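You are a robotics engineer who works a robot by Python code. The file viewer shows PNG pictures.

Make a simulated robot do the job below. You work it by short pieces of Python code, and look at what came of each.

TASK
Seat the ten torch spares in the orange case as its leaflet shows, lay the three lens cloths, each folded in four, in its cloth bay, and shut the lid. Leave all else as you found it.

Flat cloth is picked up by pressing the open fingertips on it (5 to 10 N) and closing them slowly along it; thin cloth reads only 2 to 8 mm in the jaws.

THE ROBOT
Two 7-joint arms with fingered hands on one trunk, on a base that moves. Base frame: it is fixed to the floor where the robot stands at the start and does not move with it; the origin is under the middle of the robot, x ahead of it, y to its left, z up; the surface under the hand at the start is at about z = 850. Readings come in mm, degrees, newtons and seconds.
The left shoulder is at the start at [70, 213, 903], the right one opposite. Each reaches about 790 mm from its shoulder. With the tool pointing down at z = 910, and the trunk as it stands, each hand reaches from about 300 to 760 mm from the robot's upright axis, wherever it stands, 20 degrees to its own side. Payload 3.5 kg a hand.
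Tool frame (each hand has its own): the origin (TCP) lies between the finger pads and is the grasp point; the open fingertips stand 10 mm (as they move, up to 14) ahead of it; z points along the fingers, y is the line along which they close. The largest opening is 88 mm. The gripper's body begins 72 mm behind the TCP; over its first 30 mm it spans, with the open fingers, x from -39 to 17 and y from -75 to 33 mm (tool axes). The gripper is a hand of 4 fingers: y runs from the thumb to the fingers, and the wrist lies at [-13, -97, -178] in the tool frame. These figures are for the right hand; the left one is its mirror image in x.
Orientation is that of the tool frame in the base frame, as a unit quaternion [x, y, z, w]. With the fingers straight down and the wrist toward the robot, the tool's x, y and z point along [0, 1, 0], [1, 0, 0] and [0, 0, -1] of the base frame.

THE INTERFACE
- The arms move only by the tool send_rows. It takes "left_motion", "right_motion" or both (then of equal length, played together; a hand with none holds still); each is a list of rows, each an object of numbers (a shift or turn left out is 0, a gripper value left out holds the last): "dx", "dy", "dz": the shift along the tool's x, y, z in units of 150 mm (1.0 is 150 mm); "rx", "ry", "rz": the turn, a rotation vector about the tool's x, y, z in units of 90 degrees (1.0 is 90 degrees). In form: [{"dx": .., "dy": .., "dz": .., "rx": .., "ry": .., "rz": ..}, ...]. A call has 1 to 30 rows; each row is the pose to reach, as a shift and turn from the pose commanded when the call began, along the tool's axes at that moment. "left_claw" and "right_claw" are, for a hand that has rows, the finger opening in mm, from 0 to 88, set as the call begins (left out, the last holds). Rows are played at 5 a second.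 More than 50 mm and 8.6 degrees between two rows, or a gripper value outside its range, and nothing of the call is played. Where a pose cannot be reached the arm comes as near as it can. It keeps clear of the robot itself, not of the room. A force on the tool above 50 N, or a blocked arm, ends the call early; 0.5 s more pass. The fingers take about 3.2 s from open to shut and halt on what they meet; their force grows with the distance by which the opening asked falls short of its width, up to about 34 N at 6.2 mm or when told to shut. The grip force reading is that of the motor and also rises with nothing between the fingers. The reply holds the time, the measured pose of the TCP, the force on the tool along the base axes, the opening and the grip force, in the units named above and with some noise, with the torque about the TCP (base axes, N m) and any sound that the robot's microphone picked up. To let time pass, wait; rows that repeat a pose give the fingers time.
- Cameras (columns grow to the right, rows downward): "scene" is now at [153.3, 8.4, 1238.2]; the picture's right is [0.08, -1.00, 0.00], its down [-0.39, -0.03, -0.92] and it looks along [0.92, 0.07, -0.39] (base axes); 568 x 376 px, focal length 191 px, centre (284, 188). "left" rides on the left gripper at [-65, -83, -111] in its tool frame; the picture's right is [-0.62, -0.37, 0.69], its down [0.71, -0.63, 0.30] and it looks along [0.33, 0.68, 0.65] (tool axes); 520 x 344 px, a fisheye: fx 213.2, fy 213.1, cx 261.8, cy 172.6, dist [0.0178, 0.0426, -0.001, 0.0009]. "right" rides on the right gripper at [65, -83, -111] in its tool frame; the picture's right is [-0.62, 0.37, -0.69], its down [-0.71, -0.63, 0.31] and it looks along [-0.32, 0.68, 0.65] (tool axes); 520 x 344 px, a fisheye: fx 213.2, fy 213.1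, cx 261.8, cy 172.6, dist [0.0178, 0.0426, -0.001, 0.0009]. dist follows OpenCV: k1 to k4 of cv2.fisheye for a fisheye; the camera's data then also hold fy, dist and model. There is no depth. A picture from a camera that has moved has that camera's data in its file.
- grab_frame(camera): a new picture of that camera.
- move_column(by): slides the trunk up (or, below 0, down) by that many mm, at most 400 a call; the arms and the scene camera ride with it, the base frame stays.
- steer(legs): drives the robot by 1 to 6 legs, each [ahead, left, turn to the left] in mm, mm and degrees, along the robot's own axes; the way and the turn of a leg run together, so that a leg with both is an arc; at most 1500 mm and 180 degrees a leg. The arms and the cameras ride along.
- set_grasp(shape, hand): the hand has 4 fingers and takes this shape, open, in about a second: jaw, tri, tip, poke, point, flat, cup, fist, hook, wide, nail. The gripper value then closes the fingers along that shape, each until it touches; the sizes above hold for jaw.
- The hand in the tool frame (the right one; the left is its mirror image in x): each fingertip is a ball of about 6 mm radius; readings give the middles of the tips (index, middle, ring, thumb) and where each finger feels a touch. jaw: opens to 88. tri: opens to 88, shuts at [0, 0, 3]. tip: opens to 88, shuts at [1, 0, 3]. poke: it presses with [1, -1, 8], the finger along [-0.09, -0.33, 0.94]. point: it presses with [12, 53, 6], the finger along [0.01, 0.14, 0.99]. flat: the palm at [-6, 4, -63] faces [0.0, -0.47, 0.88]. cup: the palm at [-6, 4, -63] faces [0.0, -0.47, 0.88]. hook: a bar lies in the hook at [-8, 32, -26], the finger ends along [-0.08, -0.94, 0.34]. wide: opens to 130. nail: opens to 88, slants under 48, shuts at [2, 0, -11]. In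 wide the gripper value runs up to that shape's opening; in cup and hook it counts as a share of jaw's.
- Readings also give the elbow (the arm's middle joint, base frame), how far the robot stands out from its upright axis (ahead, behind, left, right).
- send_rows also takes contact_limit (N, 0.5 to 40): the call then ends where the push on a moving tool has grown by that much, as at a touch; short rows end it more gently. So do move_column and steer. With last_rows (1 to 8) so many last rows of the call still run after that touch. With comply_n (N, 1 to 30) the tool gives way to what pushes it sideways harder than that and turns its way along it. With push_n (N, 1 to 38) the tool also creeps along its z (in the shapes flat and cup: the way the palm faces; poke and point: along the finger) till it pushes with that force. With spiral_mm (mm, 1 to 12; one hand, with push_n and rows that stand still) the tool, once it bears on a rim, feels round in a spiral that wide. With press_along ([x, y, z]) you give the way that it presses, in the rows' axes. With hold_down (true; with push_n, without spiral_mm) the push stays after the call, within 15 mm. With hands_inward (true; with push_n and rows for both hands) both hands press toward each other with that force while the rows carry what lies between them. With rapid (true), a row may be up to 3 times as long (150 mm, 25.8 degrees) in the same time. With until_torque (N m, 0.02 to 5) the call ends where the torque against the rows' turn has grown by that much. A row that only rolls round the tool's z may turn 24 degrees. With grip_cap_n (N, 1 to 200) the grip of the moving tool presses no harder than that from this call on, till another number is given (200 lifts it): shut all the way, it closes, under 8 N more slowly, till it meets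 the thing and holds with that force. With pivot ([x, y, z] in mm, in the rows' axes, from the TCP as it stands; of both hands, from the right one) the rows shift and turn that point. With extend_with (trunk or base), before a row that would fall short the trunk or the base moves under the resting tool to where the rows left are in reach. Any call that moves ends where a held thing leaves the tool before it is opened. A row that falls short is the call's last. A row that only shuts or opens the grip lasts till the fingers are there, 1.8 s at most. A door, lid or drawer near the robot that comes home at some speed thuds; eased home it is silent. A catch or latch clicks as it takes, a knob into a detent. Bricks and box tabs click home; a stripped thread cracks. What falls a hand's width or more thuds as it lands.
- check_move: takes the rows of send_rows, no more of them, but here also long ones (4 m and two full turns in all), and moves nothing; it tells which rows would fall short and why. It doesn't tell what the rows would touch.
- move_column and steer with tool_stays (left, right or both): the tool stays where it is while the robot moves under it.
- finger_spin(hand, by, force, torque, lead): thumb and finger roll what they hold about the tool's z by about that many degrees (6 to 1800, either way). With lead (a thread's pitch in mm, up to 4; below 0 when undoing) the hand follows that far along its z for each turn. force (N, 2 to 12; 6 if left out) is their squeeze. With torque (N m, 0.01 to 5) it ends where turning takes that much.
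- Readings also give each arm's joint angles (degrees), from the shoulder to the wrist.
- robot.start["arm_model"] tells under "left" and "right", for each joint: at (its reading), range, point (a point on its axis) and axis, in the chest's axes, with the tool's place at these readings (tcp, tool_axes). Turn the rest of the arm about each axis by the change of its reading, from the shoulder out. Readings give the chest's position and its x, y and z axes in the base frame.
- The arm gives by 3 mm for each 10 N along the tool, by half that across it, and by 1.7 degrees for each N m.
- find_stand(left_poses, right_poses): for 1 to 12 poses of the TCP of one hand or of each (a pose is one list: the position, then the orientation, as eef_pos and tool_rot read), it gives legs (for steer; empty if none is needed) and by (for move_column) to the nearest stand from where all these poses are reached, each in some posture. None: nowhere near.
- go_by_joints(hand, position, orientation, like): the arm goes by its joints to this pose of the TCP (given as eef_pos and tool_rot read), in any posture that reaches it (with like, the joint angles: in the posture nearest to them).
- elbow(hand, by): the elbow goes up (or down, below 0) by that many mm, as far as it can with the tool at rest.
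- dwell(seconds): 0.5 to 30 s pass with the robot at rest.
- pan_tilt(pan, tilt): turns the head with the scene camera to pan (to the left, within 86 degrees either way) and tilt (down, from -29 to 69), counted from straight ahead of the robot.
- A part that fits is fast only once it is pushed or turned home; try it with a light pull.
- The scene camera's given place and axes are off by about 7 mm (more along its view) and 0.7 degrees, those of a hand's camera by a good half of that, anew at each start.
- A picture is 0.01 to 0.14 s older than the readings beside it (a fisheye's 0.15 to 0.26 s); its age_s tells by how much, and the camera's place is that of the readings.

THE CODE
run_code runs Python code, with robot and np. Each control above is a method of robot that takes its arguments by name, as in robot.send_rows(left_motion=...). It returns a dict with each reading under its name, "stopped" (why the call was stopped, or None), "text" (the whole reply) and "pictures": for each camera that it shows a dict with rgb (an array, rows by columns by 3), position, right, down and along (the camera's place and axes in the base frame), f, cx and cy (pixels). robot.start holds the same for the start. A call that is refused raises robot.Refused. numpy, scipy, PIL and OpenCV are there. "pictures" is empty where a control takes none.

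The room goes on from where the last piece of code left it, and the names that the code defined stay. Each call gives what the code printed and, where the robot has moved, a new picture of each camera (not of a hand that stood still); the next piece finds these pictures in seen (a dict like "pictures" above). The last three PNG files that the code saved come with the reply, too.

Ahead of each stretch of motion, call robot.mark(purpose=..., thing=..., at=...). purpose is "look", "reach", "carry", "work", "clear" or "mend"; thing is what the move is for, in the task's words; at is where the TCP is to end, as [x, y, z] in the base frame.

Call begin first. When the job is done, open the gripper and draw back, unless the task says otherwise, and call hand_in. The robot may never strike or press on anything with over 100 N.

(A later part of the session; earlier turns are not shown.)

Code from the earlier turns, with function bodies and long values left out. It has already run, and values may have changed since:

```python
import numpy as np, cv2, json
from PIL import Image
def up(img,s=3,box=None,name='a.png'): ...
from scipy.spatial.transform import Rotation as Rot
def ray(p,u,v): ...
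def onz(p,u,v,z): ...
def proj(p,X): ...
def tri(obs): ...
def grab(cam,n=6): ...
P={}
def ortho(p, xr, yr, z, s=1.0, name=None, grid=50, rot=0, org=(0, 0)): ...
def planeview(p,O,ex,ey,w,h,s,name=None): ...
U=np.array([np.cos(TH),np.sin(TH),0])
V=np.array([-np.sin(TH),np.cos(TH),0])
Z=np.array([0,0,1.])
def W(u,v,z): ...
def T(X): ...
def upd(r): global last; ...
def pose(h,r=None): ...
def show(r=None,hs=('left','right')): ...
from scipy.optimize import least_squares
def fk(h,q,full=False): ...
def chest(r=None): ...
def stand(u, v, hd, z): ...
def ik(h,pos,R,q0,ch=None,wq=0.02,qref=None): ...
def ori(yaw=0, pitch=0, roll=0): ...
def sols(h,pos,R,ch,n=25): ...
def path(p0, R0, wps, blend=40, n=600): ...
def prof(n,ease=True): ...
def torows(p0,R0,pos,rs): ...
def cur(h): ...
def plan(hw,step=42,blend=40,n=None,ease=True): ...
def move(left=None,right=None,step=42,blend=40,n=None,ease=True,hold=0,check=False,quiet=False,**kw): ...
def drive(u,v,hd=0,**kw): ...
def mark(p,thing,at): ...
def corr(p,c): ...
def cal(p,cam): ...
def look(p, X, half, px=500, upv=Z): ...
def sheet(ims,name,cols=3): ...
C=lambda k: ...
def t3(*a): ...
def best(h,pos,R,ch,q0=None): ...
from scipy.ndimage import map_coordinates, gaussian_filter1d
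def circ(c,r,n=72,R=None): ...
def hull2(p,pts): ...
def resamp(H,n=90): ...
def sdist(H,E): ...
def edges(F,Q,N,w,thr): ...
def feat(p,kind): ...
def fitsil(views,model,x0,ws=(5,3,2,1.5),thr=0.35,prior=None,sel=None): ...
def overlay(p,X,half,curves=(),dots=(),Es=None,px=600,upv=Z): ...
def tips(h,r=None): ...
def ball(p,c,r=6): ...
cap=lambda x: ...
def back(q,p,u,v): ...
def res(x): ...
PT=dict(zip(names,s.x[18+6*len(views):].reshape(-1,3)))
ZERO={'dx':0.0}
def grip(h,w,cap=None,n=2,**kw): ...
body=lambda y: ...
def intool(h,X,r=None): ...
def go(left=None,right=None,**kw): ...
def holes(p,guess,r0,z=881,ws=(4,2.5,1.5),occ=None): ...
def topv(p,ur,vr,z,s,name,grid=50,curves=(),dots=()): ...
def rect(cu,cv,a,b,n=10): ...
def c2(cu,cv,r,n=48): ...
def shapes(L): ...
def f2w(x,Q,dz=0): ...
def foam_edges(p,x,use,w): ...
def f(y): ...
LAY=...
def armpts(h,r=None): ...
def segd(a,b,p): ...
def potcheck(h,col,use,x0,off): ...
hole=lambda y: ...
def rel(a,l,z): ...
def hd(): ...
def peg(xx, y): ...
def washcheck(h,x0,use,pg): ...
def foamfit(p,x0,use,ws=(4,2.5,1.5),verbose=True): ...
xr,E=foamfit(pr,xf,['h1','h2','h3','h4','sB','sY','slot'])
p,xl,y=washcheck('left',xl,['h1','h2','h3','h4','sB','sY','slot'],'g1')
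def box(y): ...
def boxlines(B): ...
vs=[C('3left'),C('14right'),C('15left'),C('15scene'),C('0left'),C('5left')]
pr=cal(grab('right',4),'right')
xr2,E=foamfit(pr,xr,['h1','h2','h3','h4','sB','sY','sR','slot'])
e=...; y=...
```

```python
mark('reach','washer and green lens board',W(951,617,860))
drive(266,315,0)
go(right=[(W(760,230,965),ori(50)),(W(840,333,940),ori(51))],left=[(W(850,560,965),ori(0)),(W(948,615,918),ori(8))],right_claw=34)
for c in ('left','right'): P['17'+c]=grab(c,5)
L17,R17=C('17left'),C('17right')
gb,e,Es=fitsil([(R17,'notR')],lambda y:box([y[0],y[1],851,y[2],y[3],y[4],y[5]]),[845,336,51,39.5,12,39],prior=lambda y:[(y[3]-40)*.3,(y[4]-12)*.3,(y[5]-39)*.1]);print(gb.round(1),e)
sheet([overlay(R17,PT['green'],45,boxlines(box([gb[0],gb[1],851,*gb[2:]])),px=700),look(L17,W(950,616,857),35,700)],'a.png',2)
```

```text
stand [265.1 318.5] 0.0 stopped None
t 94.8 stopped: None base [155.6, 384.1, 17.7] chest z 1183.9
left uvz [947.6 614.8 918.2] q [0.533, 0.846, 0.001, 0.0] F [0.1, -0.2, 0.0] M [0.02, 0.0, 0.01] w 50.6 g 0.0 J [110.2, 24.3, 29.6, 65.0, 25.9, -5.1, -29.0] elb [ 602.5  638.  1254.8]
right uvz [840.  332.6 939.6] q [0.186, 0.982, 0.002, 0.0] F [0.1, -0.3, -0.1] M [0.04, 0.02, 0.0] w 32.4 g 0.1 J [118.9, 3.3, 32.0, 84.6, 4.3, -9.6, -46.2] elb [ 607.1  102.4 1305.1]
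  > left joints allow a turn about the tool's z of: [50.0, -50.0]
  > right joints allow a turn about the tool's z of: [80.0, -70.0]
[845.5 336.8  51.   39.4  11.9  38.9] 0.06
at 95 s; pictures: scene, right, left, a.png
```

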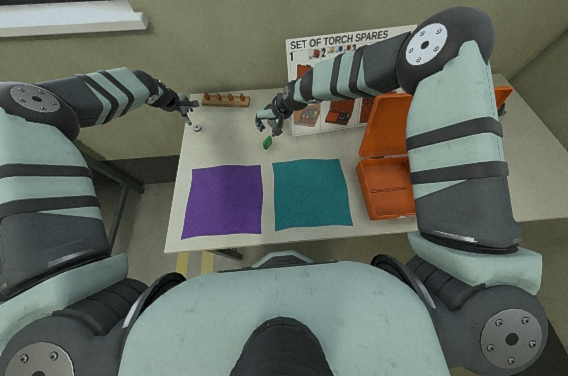

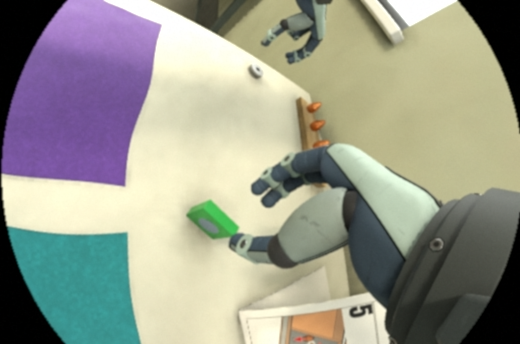

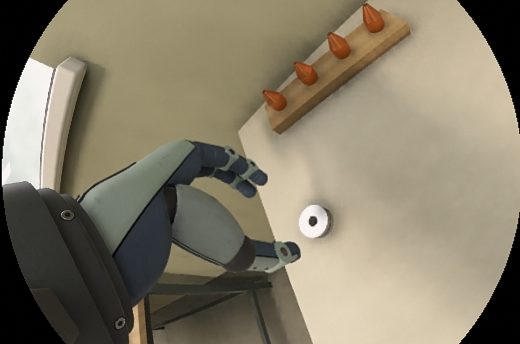

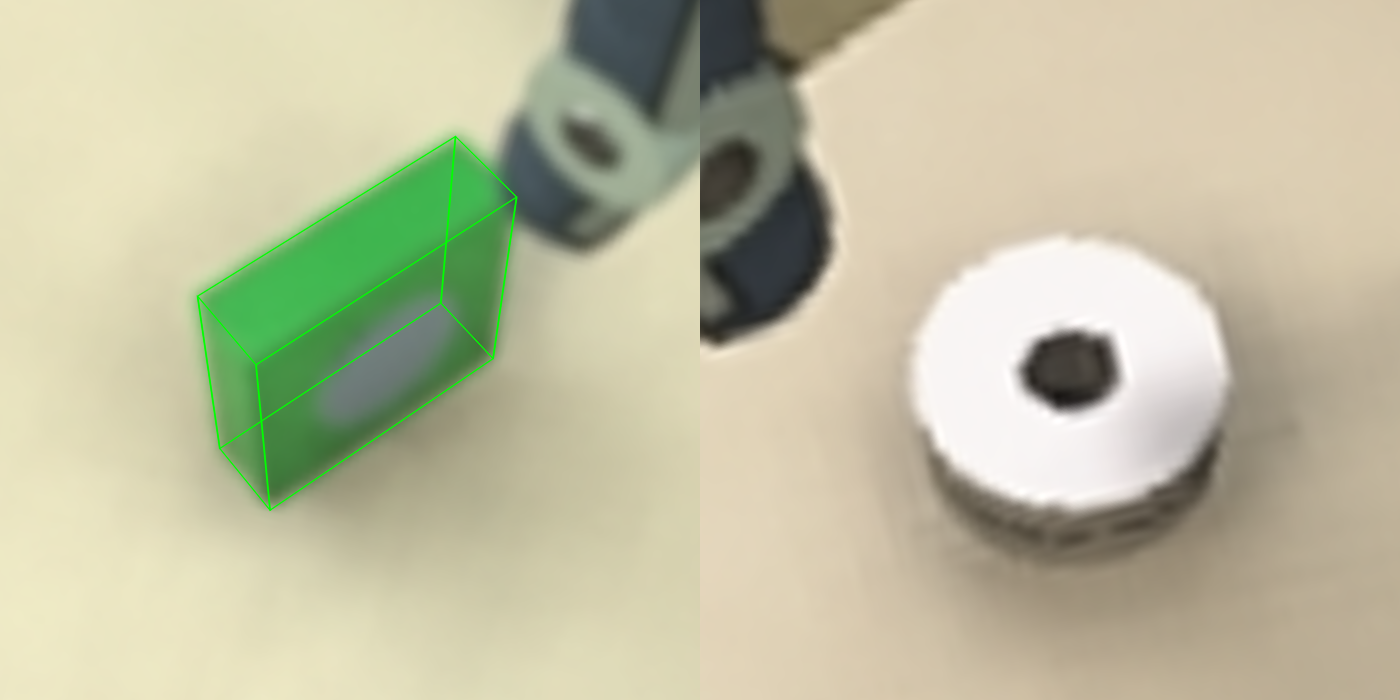

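```python
w2,e,Es=fitsil([(L17,'dark')],lambda y:hole([y[0],y[1],861.,y[2]]),[*T(onz(L17,313,221,861))[:2],4.7],ws=(2,1.5));print(w2,e)
mark('reach','washer and green lens board',W(w2[0],w2[1],860))
go(right=[(W(845.5,336.8,912),ori(51)),(W(845.5,336.8,888),ori(51))],left=[(W(w2[0],w2[1],888),ori(8)),(W(w2[0],w2[1],864.5),ori(8))],step=18,blend=12)
for c in ('left','right'): P['18'+c]=grab(c,4)
L18,R18=C('18left'),C('18right')
gb,e,Es=fitsil([(R18,'green')],lambda y:box([*y,39.6,12,39.6]),[845.5,336.8,851,51],ws=(3,2,1.5));print(gb.round(1),e,intool('right',W(gb[0],gb[1],gb[2]+39.6)))
y,e,Es=fitsil([(L18,'dark')],lambda y:hole([y[0],y[1],861,y[2]]),w2,ws=(3,2,1.5));print(y,e)
sheet([overlay(R18,W(gb[0],gb[1],875),45,boxlines(box([*gb,39.6,12,39.6])),px=700),overlay(L18,W(y[0],y[1],857),45,[circ(W(y[0],y[1],861),15),circ(W(y[0],y[1],850),15)],px=700)],'a.png',2)
```

```text
[948.09757724 611.09239161   4.61050125] 0.09
t 96.2 stopped: None base [155.7, 384.1, 17.7] chest z 1183.9
left uvz [948.5 611.2 863.7] q [0.532, 0.847, -0.001, 0.0] F [-0.2, 0.1, 0.0] M [-0.02, -0.02, -0.01] w 50.6 g 0.0 J [102.1, 22.5, 29.4, 59.9, 21.8, -3.1, -28.1] elb [ 613.3  629.3 1217.9]
right uvz [845.7 336.9 888.3] q [0.181, 0.983, -0.003, 0.002] F [0.2, -0.3, 0.0] M [0.04, 0.03, 0.02] w 32.4 g 0.0 J [111.1, 0.6, 30.1, 78.8, 2.3, -7.7, -48.1] elb [ 620.3  114.9 1266.9]
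  > left joints allow a turn about the tool's z of: [50.0, -40.0]
  > right joints allow a turn about the tool's z of: [90.0, -60.0]
[847.6 338.7 849.6  50.7] 0.05 [-0.37  2.58 -0.96]
[947.26336086 610.98632374   4.74789449] 0.1
at 96 s; pictures: scene, right, left, a.png
```

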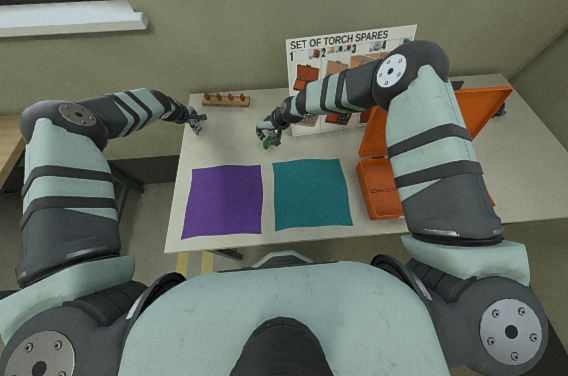

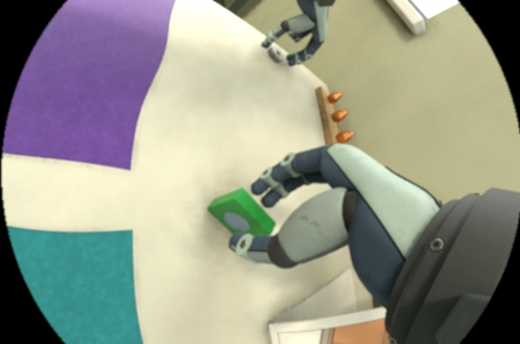

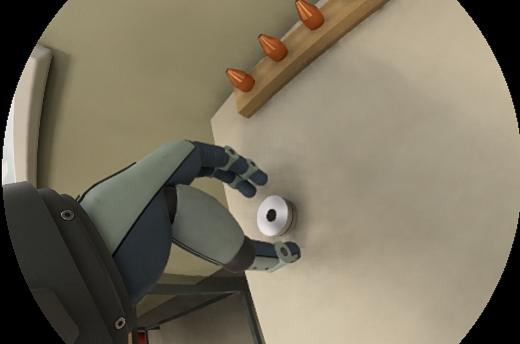

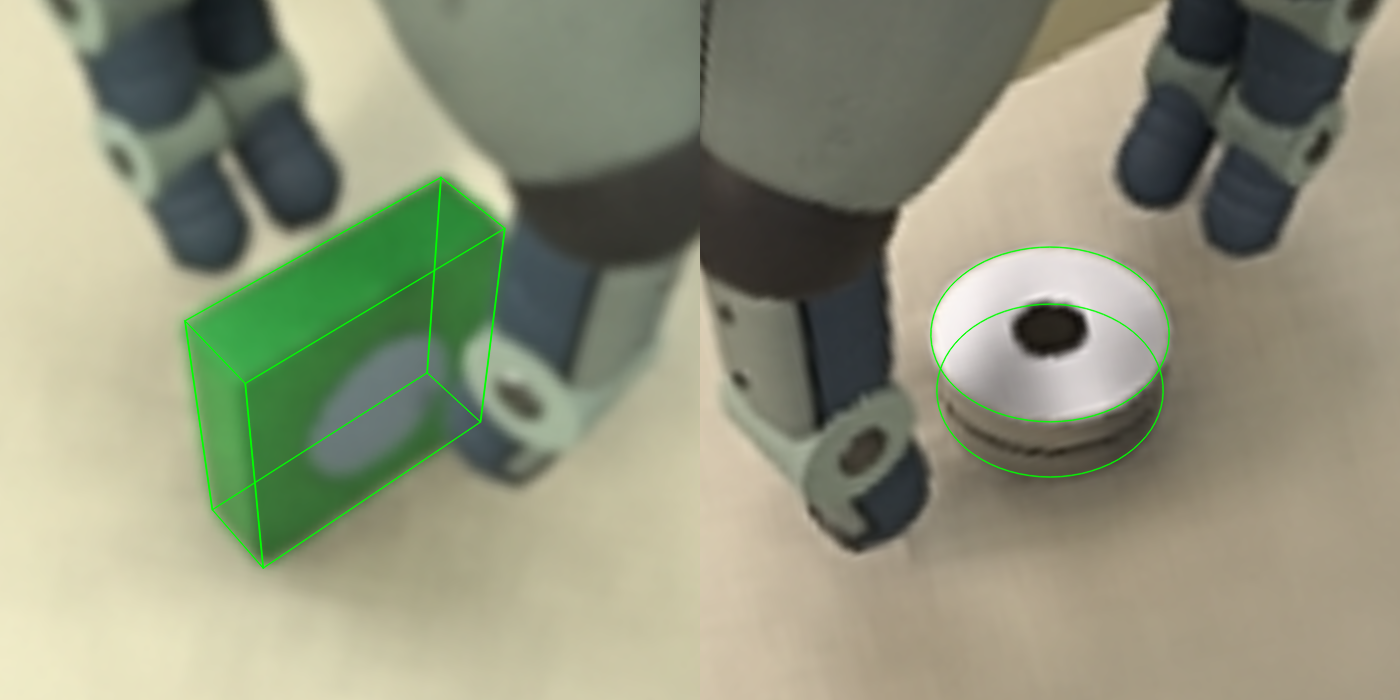

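```python
go(left=[(W(947.4,611,857.5),ori(8))],right=[(W(847.3,338.5,886),ori(50.8))],n=3,ease=False,contact_limit=2)
r=upd(robot.send_rows(left_motion=[{'dz':-0.6/150}]*5,right_motion=[dict(ZERO)]*5,left_claw=15,right_claw=0,grip_cap_n=12)); show(r)
print(r['left_fingertips'],r['right_fingertips'])
```

```text
t 97.2 stopped: None base [155.7, 384.1, 17.7] chest z 1183.9
left uvz [947.5 610.9 858.6] q [0.532, 0.847, 0.0, 0.0] F [-0.2, 0.3, 0.7] M [0.02, -0.07, 0.0] w 50.6 g 0.0 J [101.6, 22.5, 29.3, 60.0, 21.4, -2.5, -28.0] elb [ 613.5  629.4 1215. ]
right uvz [847.  338.3 885.8] q [0.186, 0.983, 0.001, 0.0] F [0.3, -0.2, 0.1] M [0.01, 0.03, 0.01] w 32.4 g 0.1 J [110.5, 0.6, 30.2, 78.3, 2.2, -7.4, -47.8] elb [ 621.5  115.4 1263.9]
  > left_touch: [-, [9.7, 32.0, 10.2], -, -]
  > left joints allow a turn about the tool's z of: [50.0, -40.0]
  > right joints allow a turn about the tool's z of: [80.0, -60.0]
t 99.7 stopped: None base [155.7, 384.1, 17.7] chest z 1183.9
left uvz [947.2 610.7 859. ] q [0.532, 0.847, -0.001, 0.0] F [0.1, -0.2, 1.6] M [0.0, -0.02, 0.01] w 23.0 g 8.2 J [101.6, 22.5, 29.3, 60.0, 21.5, -2.6, -28.0] elb [ 613.5  629.4 1215. ]
right uvz [846.9 337.8 885.7] q [0.186, 0.983, 0.001, 0.0] F [0.1, -0.3, 0.2] M [0.01, 0.0, 0.0] w 4.6 g 11.3 J [110.5, 0.6, 30.2, 78.2, 2.2, -7.4, -47.9] elb [ 621.5  115.4 1263.9]
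  > left_touch: [[-6.4, 12.9, 4.0], [6.0, 14.6, 3.3], -, [0.4, -15.5, 2.6]]
  > right_touch: [[8.2, 3.2, 3.1], [-6.1, 4.3, 3.5], -, [0.2, -8.2, 1.9]]
  > left joints allow a turn about the tool's z of: [50.0, -40.0]
  > right joints allow a turn about the tool's z of: [80.0, -60.0]
[[-6.8, 16.0, 3.1], [6.5, 18.0, 2.8], [21.2, -5.1, -53.9], [-0.4, -18.8, 2.8]] [[6.8, 8.1, 3.2], [-6.5, 8.3, 3.8], [-20.6, -5.3, -53.1], [-0.2, -11.6, 3.6]]
at 100 s; pictures: scene, right, left
```

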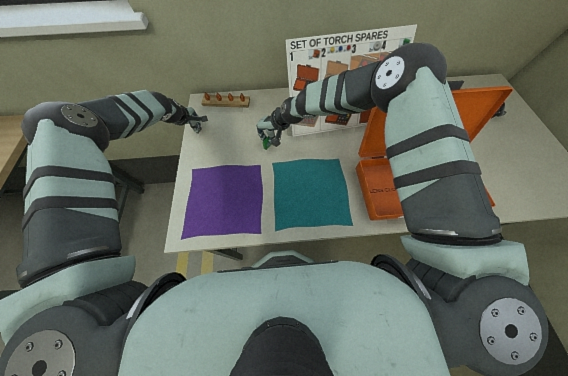

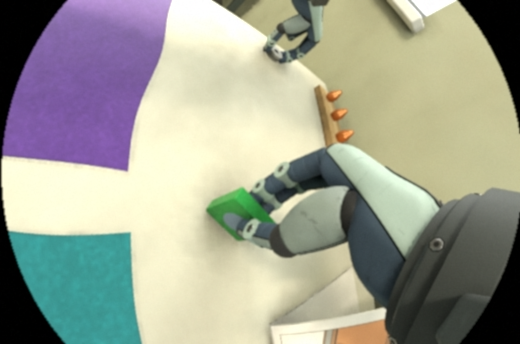

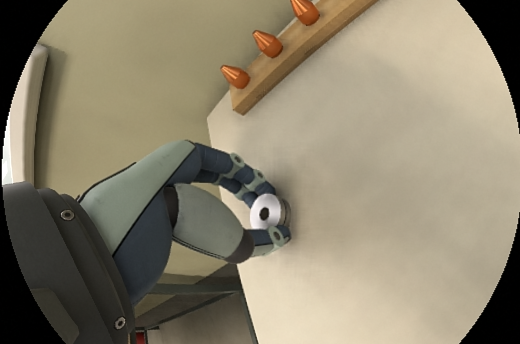

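```python
L19=cal(grab('left',4),'left');R19=cal(grab('right',4),'right')
def boxT(h,y,r=None):  # board in tool frame: centre of top (x,y,z), rotvec deg
    p,R=pose(h,r); Rb=Rot.from_rotvec(np.radians(y[3:6]))
    loc=np.array([[i*19.8,j*6,k*39.6] for i in(-1,1) for j in(-1,1) for k in(0,1)])
    return p+R.apply(Rb.apply(loc)+y[:3])
gT,e,Es=fitsil([(R19,'green')],lambda y:boxT('right',y),[0,-1,-3.5,0,0,0],ws=(4,2,1.5));print(gT.round(2),e)
tp=T(pose('left')[0])
sheet([overlay(R19,pose('right')[0]-12*Z,40,boxlines(boxT('right',gT)),Es=Es[0],px=750),overlay(L19,pose('left')[0],35,[circ(W(tp[0],tp[1],861),15),circ(W(tp[0],tp[1],850),15)],px=750)],'a.png',2)
```

```text
[ 1.67 -0.24 -5.72  1.42 -0.45  1.39] 0.07
at 100 s; pictures: a.png
```

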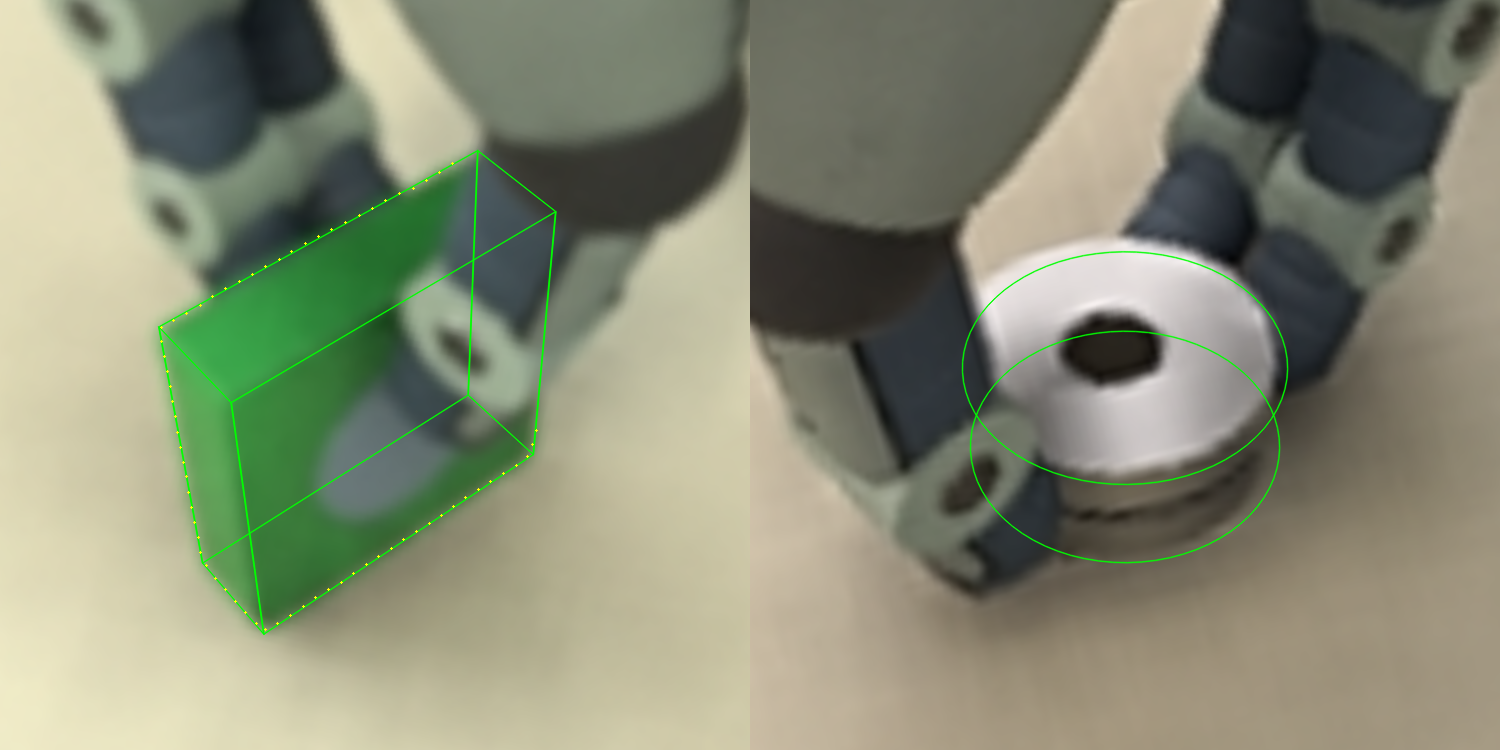

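```python
mark('carry','washer and green lens board',W(612,-233,890))
go(right=[(W(845,336,950),ori(50)),(W(790,240,975),ori(40)),(rel(425,-275,975),ori(15))],left=[(W(945,610,915),ori(8)),(W(880,580,960),ori(0)),(rel(395,130,965),ori(-35))])
drive(236,-100,0)
mark('carry','washer',W(611,-233,890))
go(left=[(W(615,-170,955),ori(-40)),(W(611,-231,935),ori(-40)),(W(611,-232,913),ori(-40))],blend=18,step=35)
p,xl,y=washcheck('left',xl,['h1','h2','h3','h4','sY','slot'],'g2')
```

```text
t 103.1 stopped: None base [155.7, 384.1, 17.7] chest z 1184.1
left uvz [660.1 448.1 964.3] q [0.804, 0.594, 0.003, -0.001] F [-0.2, -0.1, -0.4] M [0.02, -0.02, 0.01] w 23.5 g 12.2 J [139.5, 38.9, 30.8, 140.7, 24.2, 21.0, -43.0] elb [ 510.   703.1 1349.8]
right uvz [689.   44.2 975.9] q [0.479, 0.878, 0.0, -0.001] F [0.0, 0.0, -0.5] M [0.0, -0.01, -0.01] w 4.6 g 12.0 J [160.6, 45.9, -1.0, 134.9, 16.6, 12.8, -47.0] elb [ 431.5 -108.3 1367.9]
  > left_touch: [[-6.1, 13.5, 2.9], [6.4, 14.4, 3.4], -, [1.3, -13.0, 1.6]]
  > right_touch: [[8.3, 3.8, 3.1], [-6.7, 4.5, 3.6], -, [-0.7, -8.9, 2.6]]
  > left joints allow a turn about the tool's z of: [160.0, -230.0]
  > right joints allow a turn about the tool's z of: [240.0, -180.0]
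stand [ 234.6 -103. ] -0.1 stopped None
t 108.4 stopped: None base [254.9, -26.8, 17.6] chest z 1184.2
left uvz [ 611.6 -234.1  912.5] q [0.831, 0.557, -0.001, 0.001] F [0.2, -0.1, -0.4] M [0.01, 0.03, 0.0] w 22.1 g 12.2 J [121.3, -14.5, 56.3, 112.3, 36.9, 22.8, -6.7] elb [ 554.1   13.1 1316.1]
  > left_touch: [[-6.3, 12.3, 2.6], [7.3, 13.9, 3.0], -, [1.3, -14.9, 1.5]]
  > right_touch: [[7.0, 3.9, 3.3], [-7.6, 3.8, 4.1], -, [-0.4, -8.1, 3.2]]
  > left joints allow a turn about the tool's z of: [120.0, -10.0]
foam [ 6.7802e+02 -2.4271e+02  8.7718e+02  8.0000e-02  3.1000e-01 -1.4000e-01] med 0.21 {'h1': 57, 'h2': 60, 'h3': 60, 'h4': 60, 'sY': 60, 'slot': 60}
hole [ 614.7 -233.     4.9] 0.08 [ 2.91  1.67 -1.21] peg [ 612.  -232.7  877.1] tcp [ 611.6 -234.1  912.5]
at 108 s; pictures: scene, right, left, a.png
```

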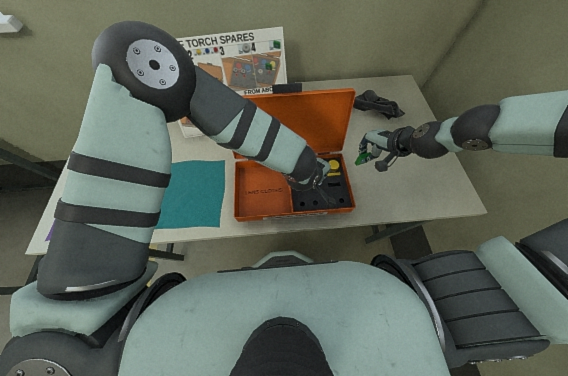

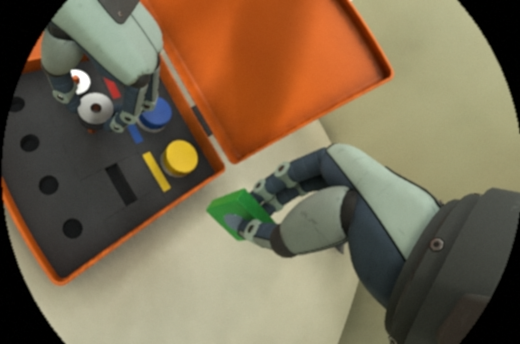

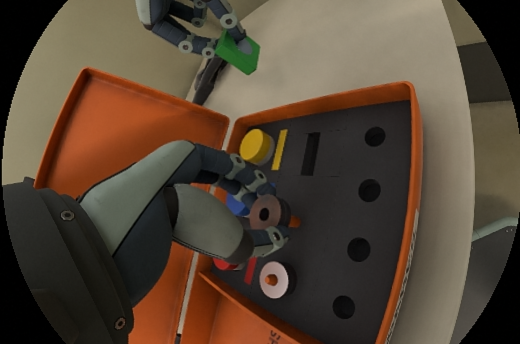

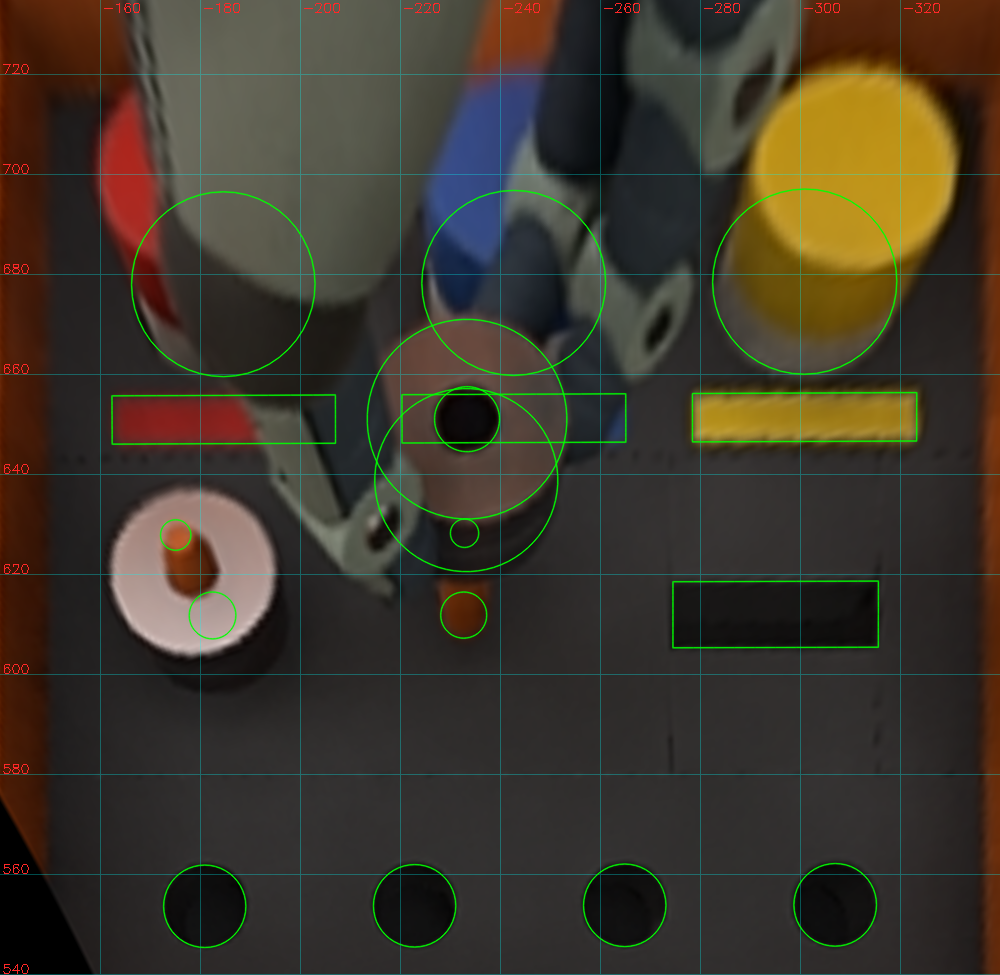

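```python
go(left=[(W(609.6,-233.7,909),ori(-40)),(W(609.6,-233.7,882),ori(-40))],step=3.5,blend=1,ease=False,contact_limit=8)
p,xl,y=washcheck('left',xl,['h1','h2','h3','h4','sY','slot'],'g2')
```

```text
t 110.8 stopped: stopped in row 9 (left hand): the force on the tool changed by as much as was asked; the commanded pose now lies on the row's line, as far along as the tool got base [254.8, -26.8, 17.6] chest z 1182.9
left uvz [ 609.9 -234.6  888.8] q [0.831, 0.556, 0.002, -0.003] F [1.3, -0.3, -0.1] M [-0.01, -0.02, 0.0] w 21.8 g 12.4 J [115.6, -14.7, 56.1, 110.6, 39.2, 26.2, -9.1] elb [ 565.6   12.5 1289. ]
  > left_touch: [[-5.7, 12.2, 3.3], [5.8, 14.0, 4.2], -, [1.8, -15.2, 1.9]]
  > right_touch: [[7.8, 3.5, 3.1], [-8.0, 4.8, 4.3], -, [-1.4, -7.9, 2.3]]
  > left joints allow a turn about the tool's z of: [120.0, -10.0]
  > stopped in row 9 (left hand): the force on the tool changed by as much as was asked; the commanded pose now lies on the row's line, as far along as the tool got
foam [ 6.7701e+02 -2.4295e+02  8.8026e+02  1.0000e-01  2.4000e-01 -2.2000e-01] med 0.23 {'h1': 58, 'h2': 59, 'h3': 60, 'h4': 56, 'sY': 60, 'slot': 50}
hole [ 613.3 -233.     5.2] 0.17 [ 3.45  1.51 -1.18] peg [ 611.  -233.   880.2] tcp [ 609.9 -234.6  888.8]
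at 111 s; pictures: scene, left, a.png
```

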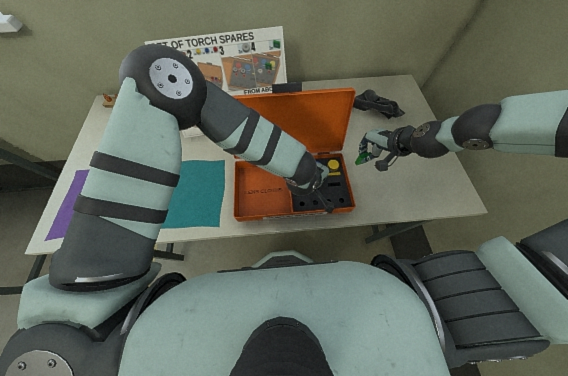

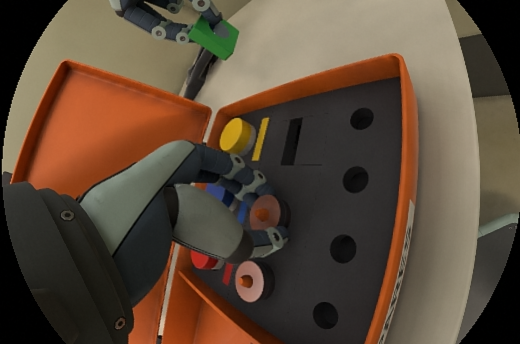

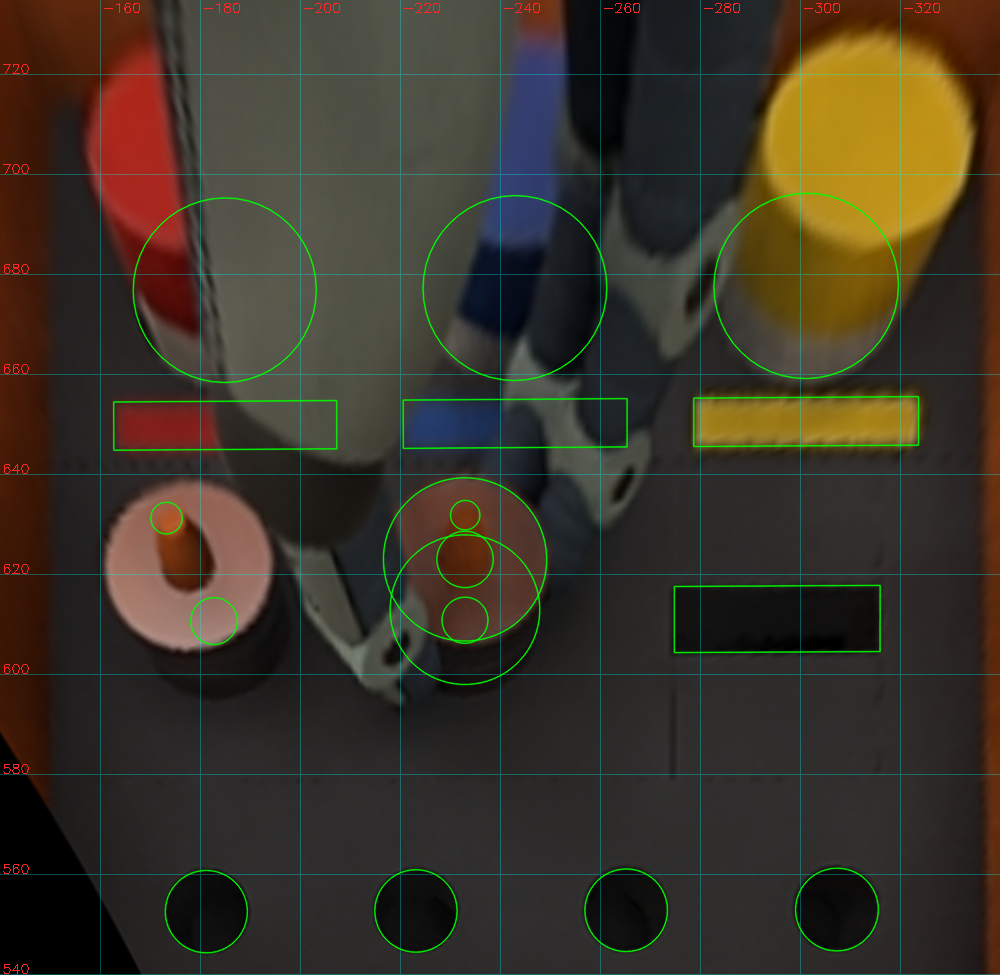

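```python
mark('clear','washer',W(640,-40,965))
r=upd(robot.send_rows(left_motion=[{'dx':1.0/150,'dy':0.5/150}]*2,left_claw=38))
go(left=[(W(611,-234,935),ori(-40)),(W(640,-30,965),ori(-30))],blend=25,quiet=True)
mark('carry','green lens board',W(618,-297,905))
go(right=[(W(625,-305,965),ori(3)),(W(617,-298,930),ori(1.0))],blend=25,step=32)
def boardcheck(x0,g0):
    p=cal(grab('right',5),'right'); xx,E=foamfit(p,x0,['h1','h2','h3','h4','sR','sB'])
    g,e,Es=fitsil([(p,'green')],lambda y:boxT('right',y),g0,ws=(3,2,1.5)); B=boxT('right',g); bot=B[1::2]; top=B[0::2]
    l=(bot[2:].mean(0)-bot[:2].mean(0)); print('board',g.round(2),e,'bottom',T(bot.mean(0)),'top',T(top.mean(0)),'yaw',np.degrees(np.arctan2(-l@U,l@V)).round(2),'slot',T(f2w(xx,[LAY['lu'],LAY['lv']])[0]),xx[3].round(2),'tcp',T(pose('right')[0]))
    Image.fromarray(overlay(p,bot.mean(0)+8*Z,45,boxlines(B)+[f2w(xx,shapes(LAY)['slot'])],Es=Es[0],px=1000)).save('a.png')
    return p,xx,g
p,xr,gT=boardcheck(xr2,gT)
```

```text
Traceback (most recent call last):
  File "code57", line 6, in <module>
    go(right=[(W(625,-305,965),ori(3)),(W(617,-298,930),ori(1.0))],blend=25,step=32)
    ~~^^^^^^^^^^^^^^^^^^^^^^^^^^^^^^^^^^^^^^^^^^^^^^^^^^^^^^^^^^^^^^^^^^^^^^^^^^^^^^
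  File "code21", line 6, in go
    if 'every row is in reach' not in t: raise RuntimeError(t)
                                         ^^^^^^^^^^^^^^^^^^^^^
RuntimeError: right hand would fall short: row 3, 4, 5 (row 3: joint 4 at its end (1 is at the shoulder); short by 20.0 mm and 3.0 degrees; the last pose is in reach with the trunk moved by 50.0 mm; with extend_with the robot looks for a place from which the rows are in reach)
right fingertips at the last pose, as now bent (base frame): [[683.0, -85.0, 927.0], [688.0, -99.0, 926.0], [681.0, -117.0, 985.0], [667.0, -99.0, 927.0]]
at 114 s; pictures: scene, left
```

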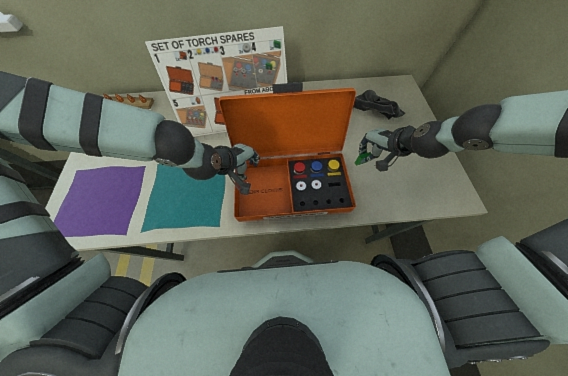

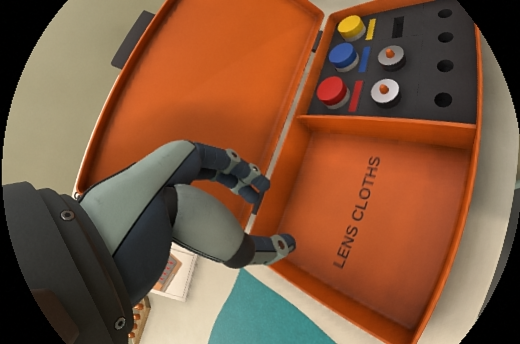

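```python
mark('carry','green lens board',W(618,-297,905))
drive(194,-103,0)
go(right=[(W(618,-305,965),ori(3)),(W(617,-298,930),ori(1.0))],blend=25,step=32)
def boardcheck(x0,g0):
    p=cal(grab('right',5),'right'); xx,E=foamfit(p,x0,['h1','h2','h3','h4','sR','sB'])
    g,e,Es=fitsil([(p,'green')],lambda y:boxT('right',y),g0,ws=(3,2,1.5)); B=boxT('right',g); bot=B[1::2]; top=B[0::2]
    l=(bot[2:].mean(0)-bot[:2].mean(0)); print('board',g.round(2),e,'bottom',T(bot.mean(0)),'top',T(top.mean(0)),'yaw',np.degrees(np.arctan2(-l@U,l@V)).round(2),'slot',T(f2w(xx,[LAY['lu'],LAY['lv']])[0]),xx[3].round(2),'tcp',T(pose('right')[0]))
    Image.fromarray(overlay(p,bot.mean(0)+8*Z,45,boxlines(B)+[f2w(xx,shapes(LAY)['slot'])],Es=Es[0],px=1000)).save('a.png')
    return p,xx,g
p,xr,gT=boardcheck(xr2,gT)
```

```text
stand [ 195.6 -102.1] 0.2 stopped None
t 116.8 stopped: None base [217.6, -37.7, 17.9] chest z 1183.5
right uvz [ 618.2 -297.2  929.8] q [0.582, 0.813, 0.0, -0.001] F [0.1, 0.1, -0.2] M [-0.02, 0.02, -0.01] w 4.3 g 12.7 J [139.3, 21.1, 17.0, 138.3, 24.7, 33.3, -3.6] elb [ 468.7 -413.1 1377. ]
  > right_touch: [[7.8, 4.6, 3.2], [-7.0, 3.0, 4.2], -, [1.1, -8.3, 2.2]]
  > right joints allow a turn about the tool's z of: [220.0, -190.0]
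foam [ 6.8369e+02 -2.4404e+02  8.7724e+02  2.3000e-01  2.7000e-01 -2.8000e-01] med 0.07 {'h1': 60, 'h2': 60, 'h3': 60, 'h4': 60, 'sR': 60, 'sB': 60}
board [ 3.6  -3.66 -9.01 -0.94  0.84  4.93] 0.09 bottom [ 615.1 -293.1  899.2] top [ 614.5 -293.7  938.8] yaw -3.82 slot [ 617.8 -296.6  877.5] 0.23 tcp [ 618.2 -297.2  929.8]
at 117 s; pictures: scene, right, left, a.png
```

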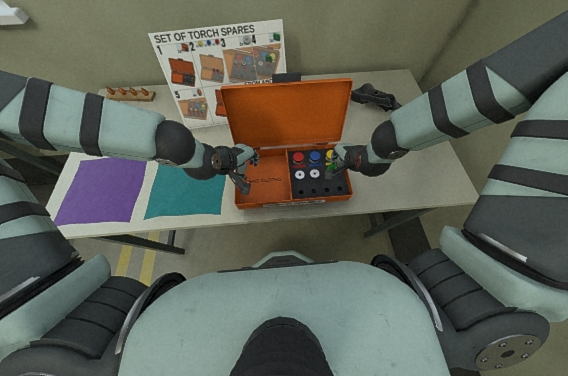

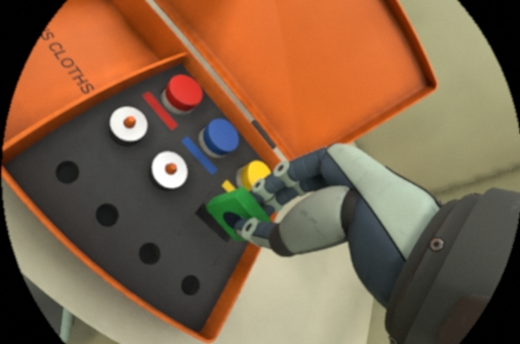

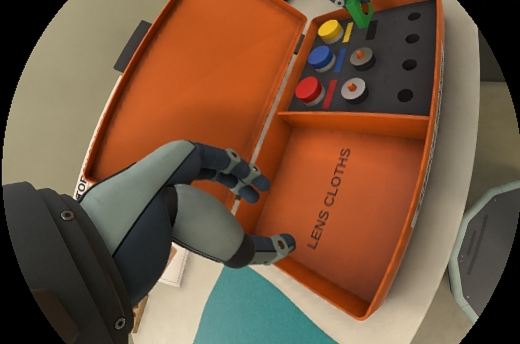

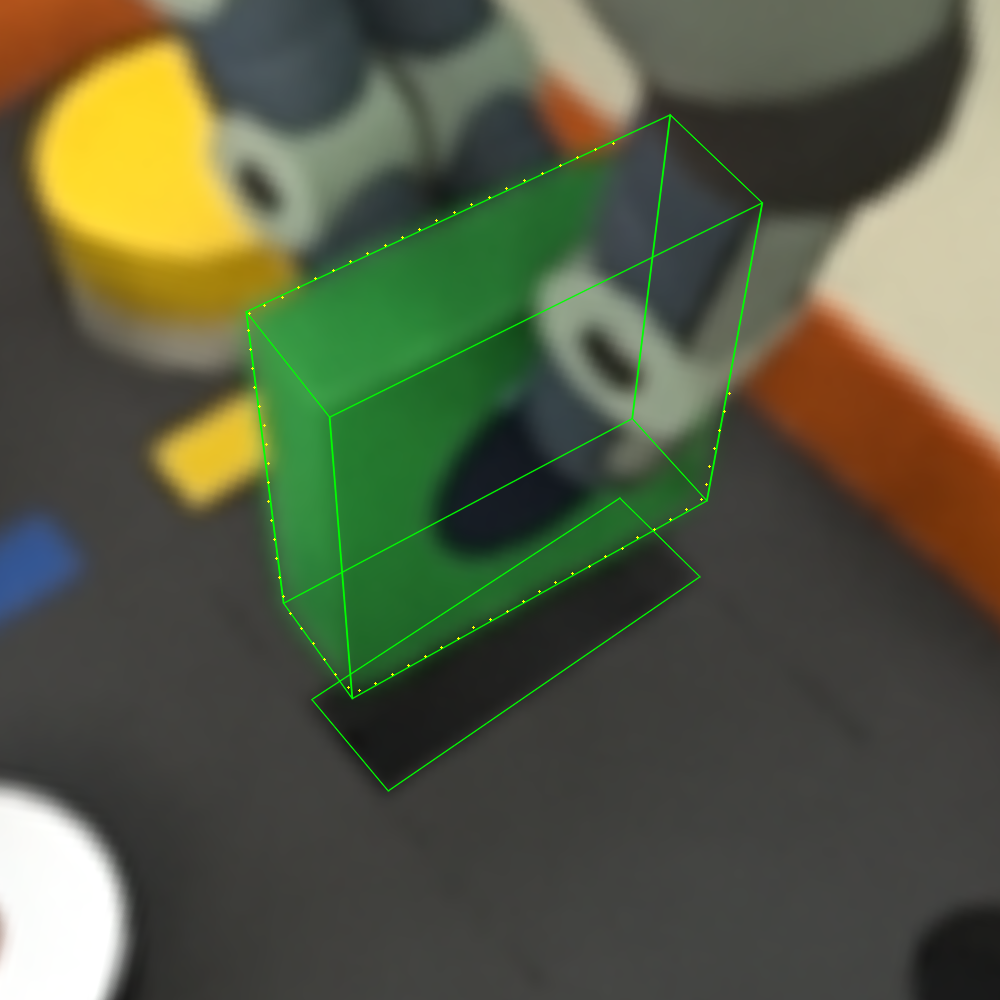

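```python
pl=cal(grab('left',6),'left'); xl2,E=foamfit(pl,xl,['h1','h2','h3','h4','sR','sB','sY','slot'])
def xfer(X,xa,xb):  # point seen in frame a -> frame b through the foam fit
    A=f2w(xa,[[0,0],[1,0],[0,1]]);B=f2w(xb,[[0,0],[1,0],[0,1]])
    def fr(A): e1=A[1]-A[0];e2=A[2]-A[0];e1/=np.linalg.norm(e1);e3=np.cross(e1,e2);e3/=np.linalg.norm(e3);return np.array([e1,np.cross(e3,e1),e3]).T
    return (X-A[0])@fr(A)@fr(B).T+B[0]
def absedges(F,Q,N,w,thr=2.0):
    ts=np.arange(-w,w+.01,0.25); S=Q[:,None,:]+ts[None,:,None]*N[:,None,:]
    v=map_coordinates(F,[S[...,1]-.5,S[...,0]-.5],order=3,mode='nearest')
    g=abs(gaussian_filter1d(v,2.0,axis=1,order=1))*4
    i=g.argmax(1); gm=g.max(1); ok=(i>0)&(i<len(ts)-1)&(gm>thr)
    i=np.clip(i,1,len(ts)-2); k=np.arange(len(Q)); a,b,c=g[k,i-1],g[k,i],g[k,i+1]
    t=ts[i]+0.25*0.5*(a-c)/np.minimum(a-2*b+c,-1e-9)
    return (Q+t[:,None]*N)[ok]
def boardfit(p,xr,pl,xl2,g):
    for w in (2.5,2,1.5):
        Er=absedges(feat(p,'bright'),*resamp(hull2(p,boxT('right',g)),120),w)
        El=absedges(feat(pl,'bright'),*resamp(hull2(pl,xfer(boxT('right',g),xr,xl2)),120),w); El=El[El[:,1]>2]
        f=lambda y:np.r_[sdist(hull2(p,boxT('right',y)),Er),sdist(hull2(pl,xfer(boxT('right',y),xr,xl2)),El),(y[1]+2.2)*.5,(y[2]+4)*.3]
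        s_=least_squares(f,g,loss='cauchy',f_scale=.3); g=s_.x
    B=boxT('right',g); bot=B[1::2]; top=B[0::2]; l=(bot[2:].mean(0)-bot[:2].mean(0))
    print('board',g.round(2),np.median(abs(s_.fun)).round(2),'bottom',T(bot.mean(0)),'top',T(top.mean(0)),'yaw',np.degrees(np.arctan2(-l@U,l@V)).round(2),'slot',T(f2w(xr,[LAY['lu'],LAY['lv']])[0]),xr[3].round(2),'tcp',T(pose('right')[0]))
    Bl=xfer(B,xr,xl2)
    sheet([overlay(p,bot.mean(0)+8*Z,42,boxlines(B)+[f2w(xr,shapes(LAY)['slot'])],Es=Er,px=800),overlay(pl,Bl[1::2].mean(0)+2*Z,42,boxlines(Bl)+[f2w(xl2,shapes(LAY)['slot'])],Es=El,px=800)],'a.png',2)
    return g
gT=boardfit(p,xr,pl,xl2,np.array([1,-2.2,-4.5,0,0,2.]))
```

```text
foam [ 6.7702e+02 -2.4489e+02  8.8115e+02  7.0000e-02  1.9000e-01 -1.7000e-01] med 0.1 {'h1': 60, 'h2': 60, 'h3': 60, 'h4': 60, 'sR': 60, 'sB': 60, 'sY': 58, 'slot': 49}
board [ 3.45 -2.64 -8.17  0.09  0.99  5.04] 0.22 bottom [ 615.4 -293.1  898.4] top [ 615.5 -293.8  938. ] yaw -3.94 slot [ 617.8 -296.6  877.5] 0.23 tcp [ 618.2 -297.2  929.8]
at 117 s; pictures: a.png
```

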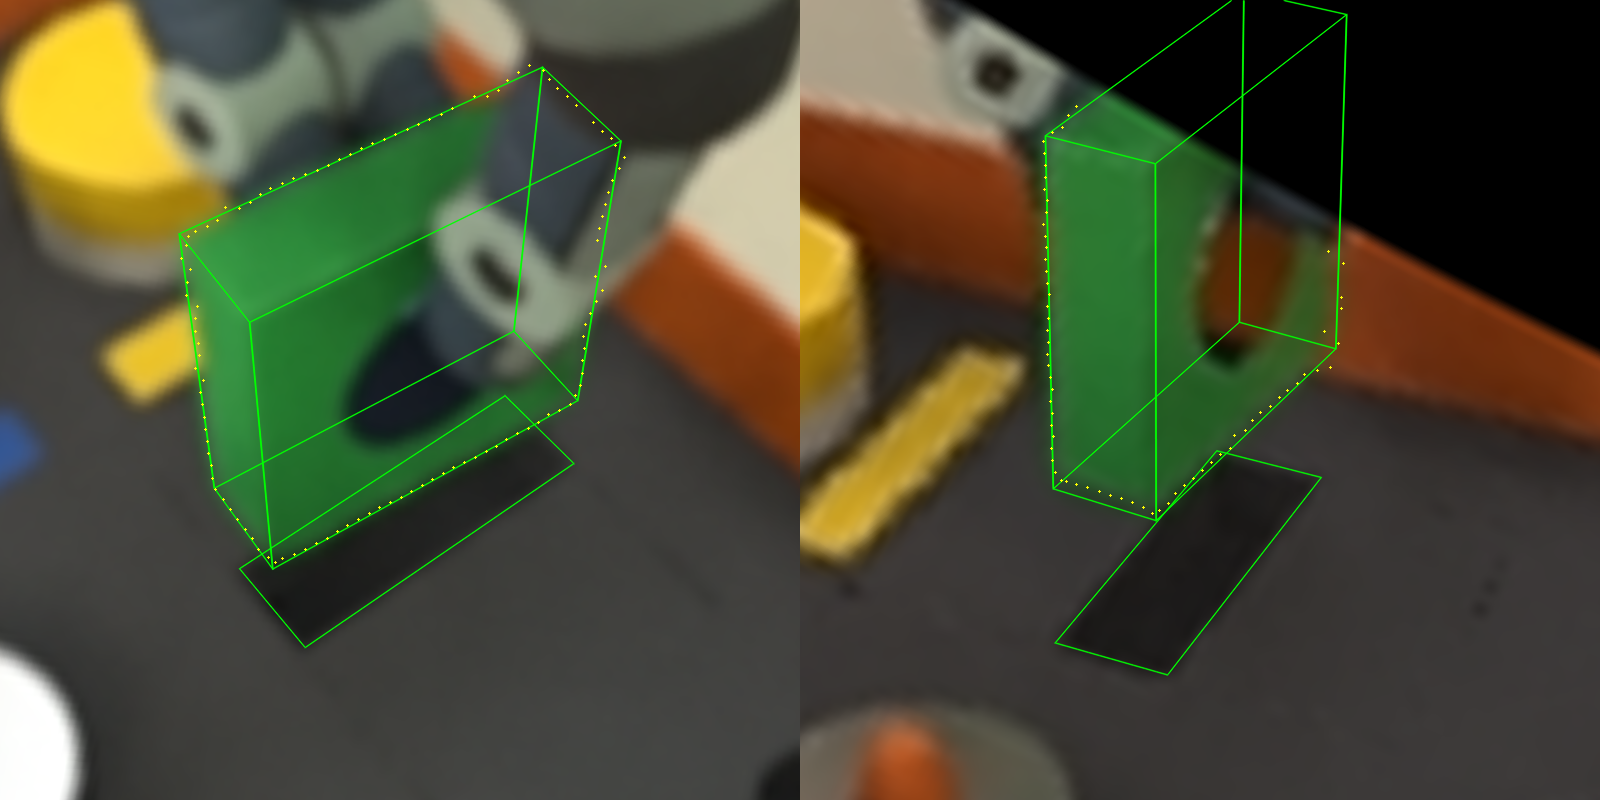

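```python
go(right=[(W(620.5,-300.4,915),ori(5.1))],n=3,hold=1)
def bothcheck(g):
    global xr,xl2,p,pl
    p=cal(grab('right',5),'right'); xr,E=foamfit(p,xr,['h1','h2','h3','h4','sR','sB'])
    pl=cal(grab('left',5),'left'); xl2,E=foamfit(pl,xl2,['h1','h2','h3','h4','sR','sB','sY'])
    return boardfit(p,xr,pl,xl2,g)
gT=bothcheck(gT)
```

```text
t 118.5 stopped: None base [217.6, -37.7, 17.9] chest z 1183.5
right uvz [ 620.2 -299.8  914.7] q [0.554, 0.832, 0.0, 0.0] F [0.0, 0.0, -0.4] M [-0.01, -0.01, 0.0] w 4.6 g 12.4 J [136.1, 24.7, 15.4, 136.6, 20.1, 35.1, -13.9] elb [ 474.3 -431.5 1360.1]
  > right_touch: [[8.3, 4.4, 2.4], [-7.2, 4.2, 4.0], -, [0.7, -7.7, 3.4]]
  > right joints allow a turn about the tool's z of: [220.0, -190.0]
foam [ 6.8348e+02 -2.4327e+02  8.8154e+02  4.3000e-01  2.0000e-01 -3.2000e-01] med 0.1 {'h1': 60, 'h2': 60, 'h3': 60, 'h4': 60, 'sR': 60, 'sB': 60}
foam [ 6.7666e+02 -2.4519e+02  8.8134e+02  7.0000e-02  3.3000e-01 -2.1000e-01] med 0.1 {'h1': 60, 'h2': 60, 'h3': 60, 'h4': 60, 'sR': 60, 'sB': 60, 'sY': 59}
board [ 3.13 -2.51 -8.3  -0.34  0.2   3.15] 0.19 bottom [ 617.7 -296.7  883.4] top [ 617.5 -296.9  923. ] yaw 1.83 slot [ 617.8 -296.   881.8] 0.43 tcp [ 620.2 -299.8  914.7]
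at 119 s; pictures: scene, right, a.png
```

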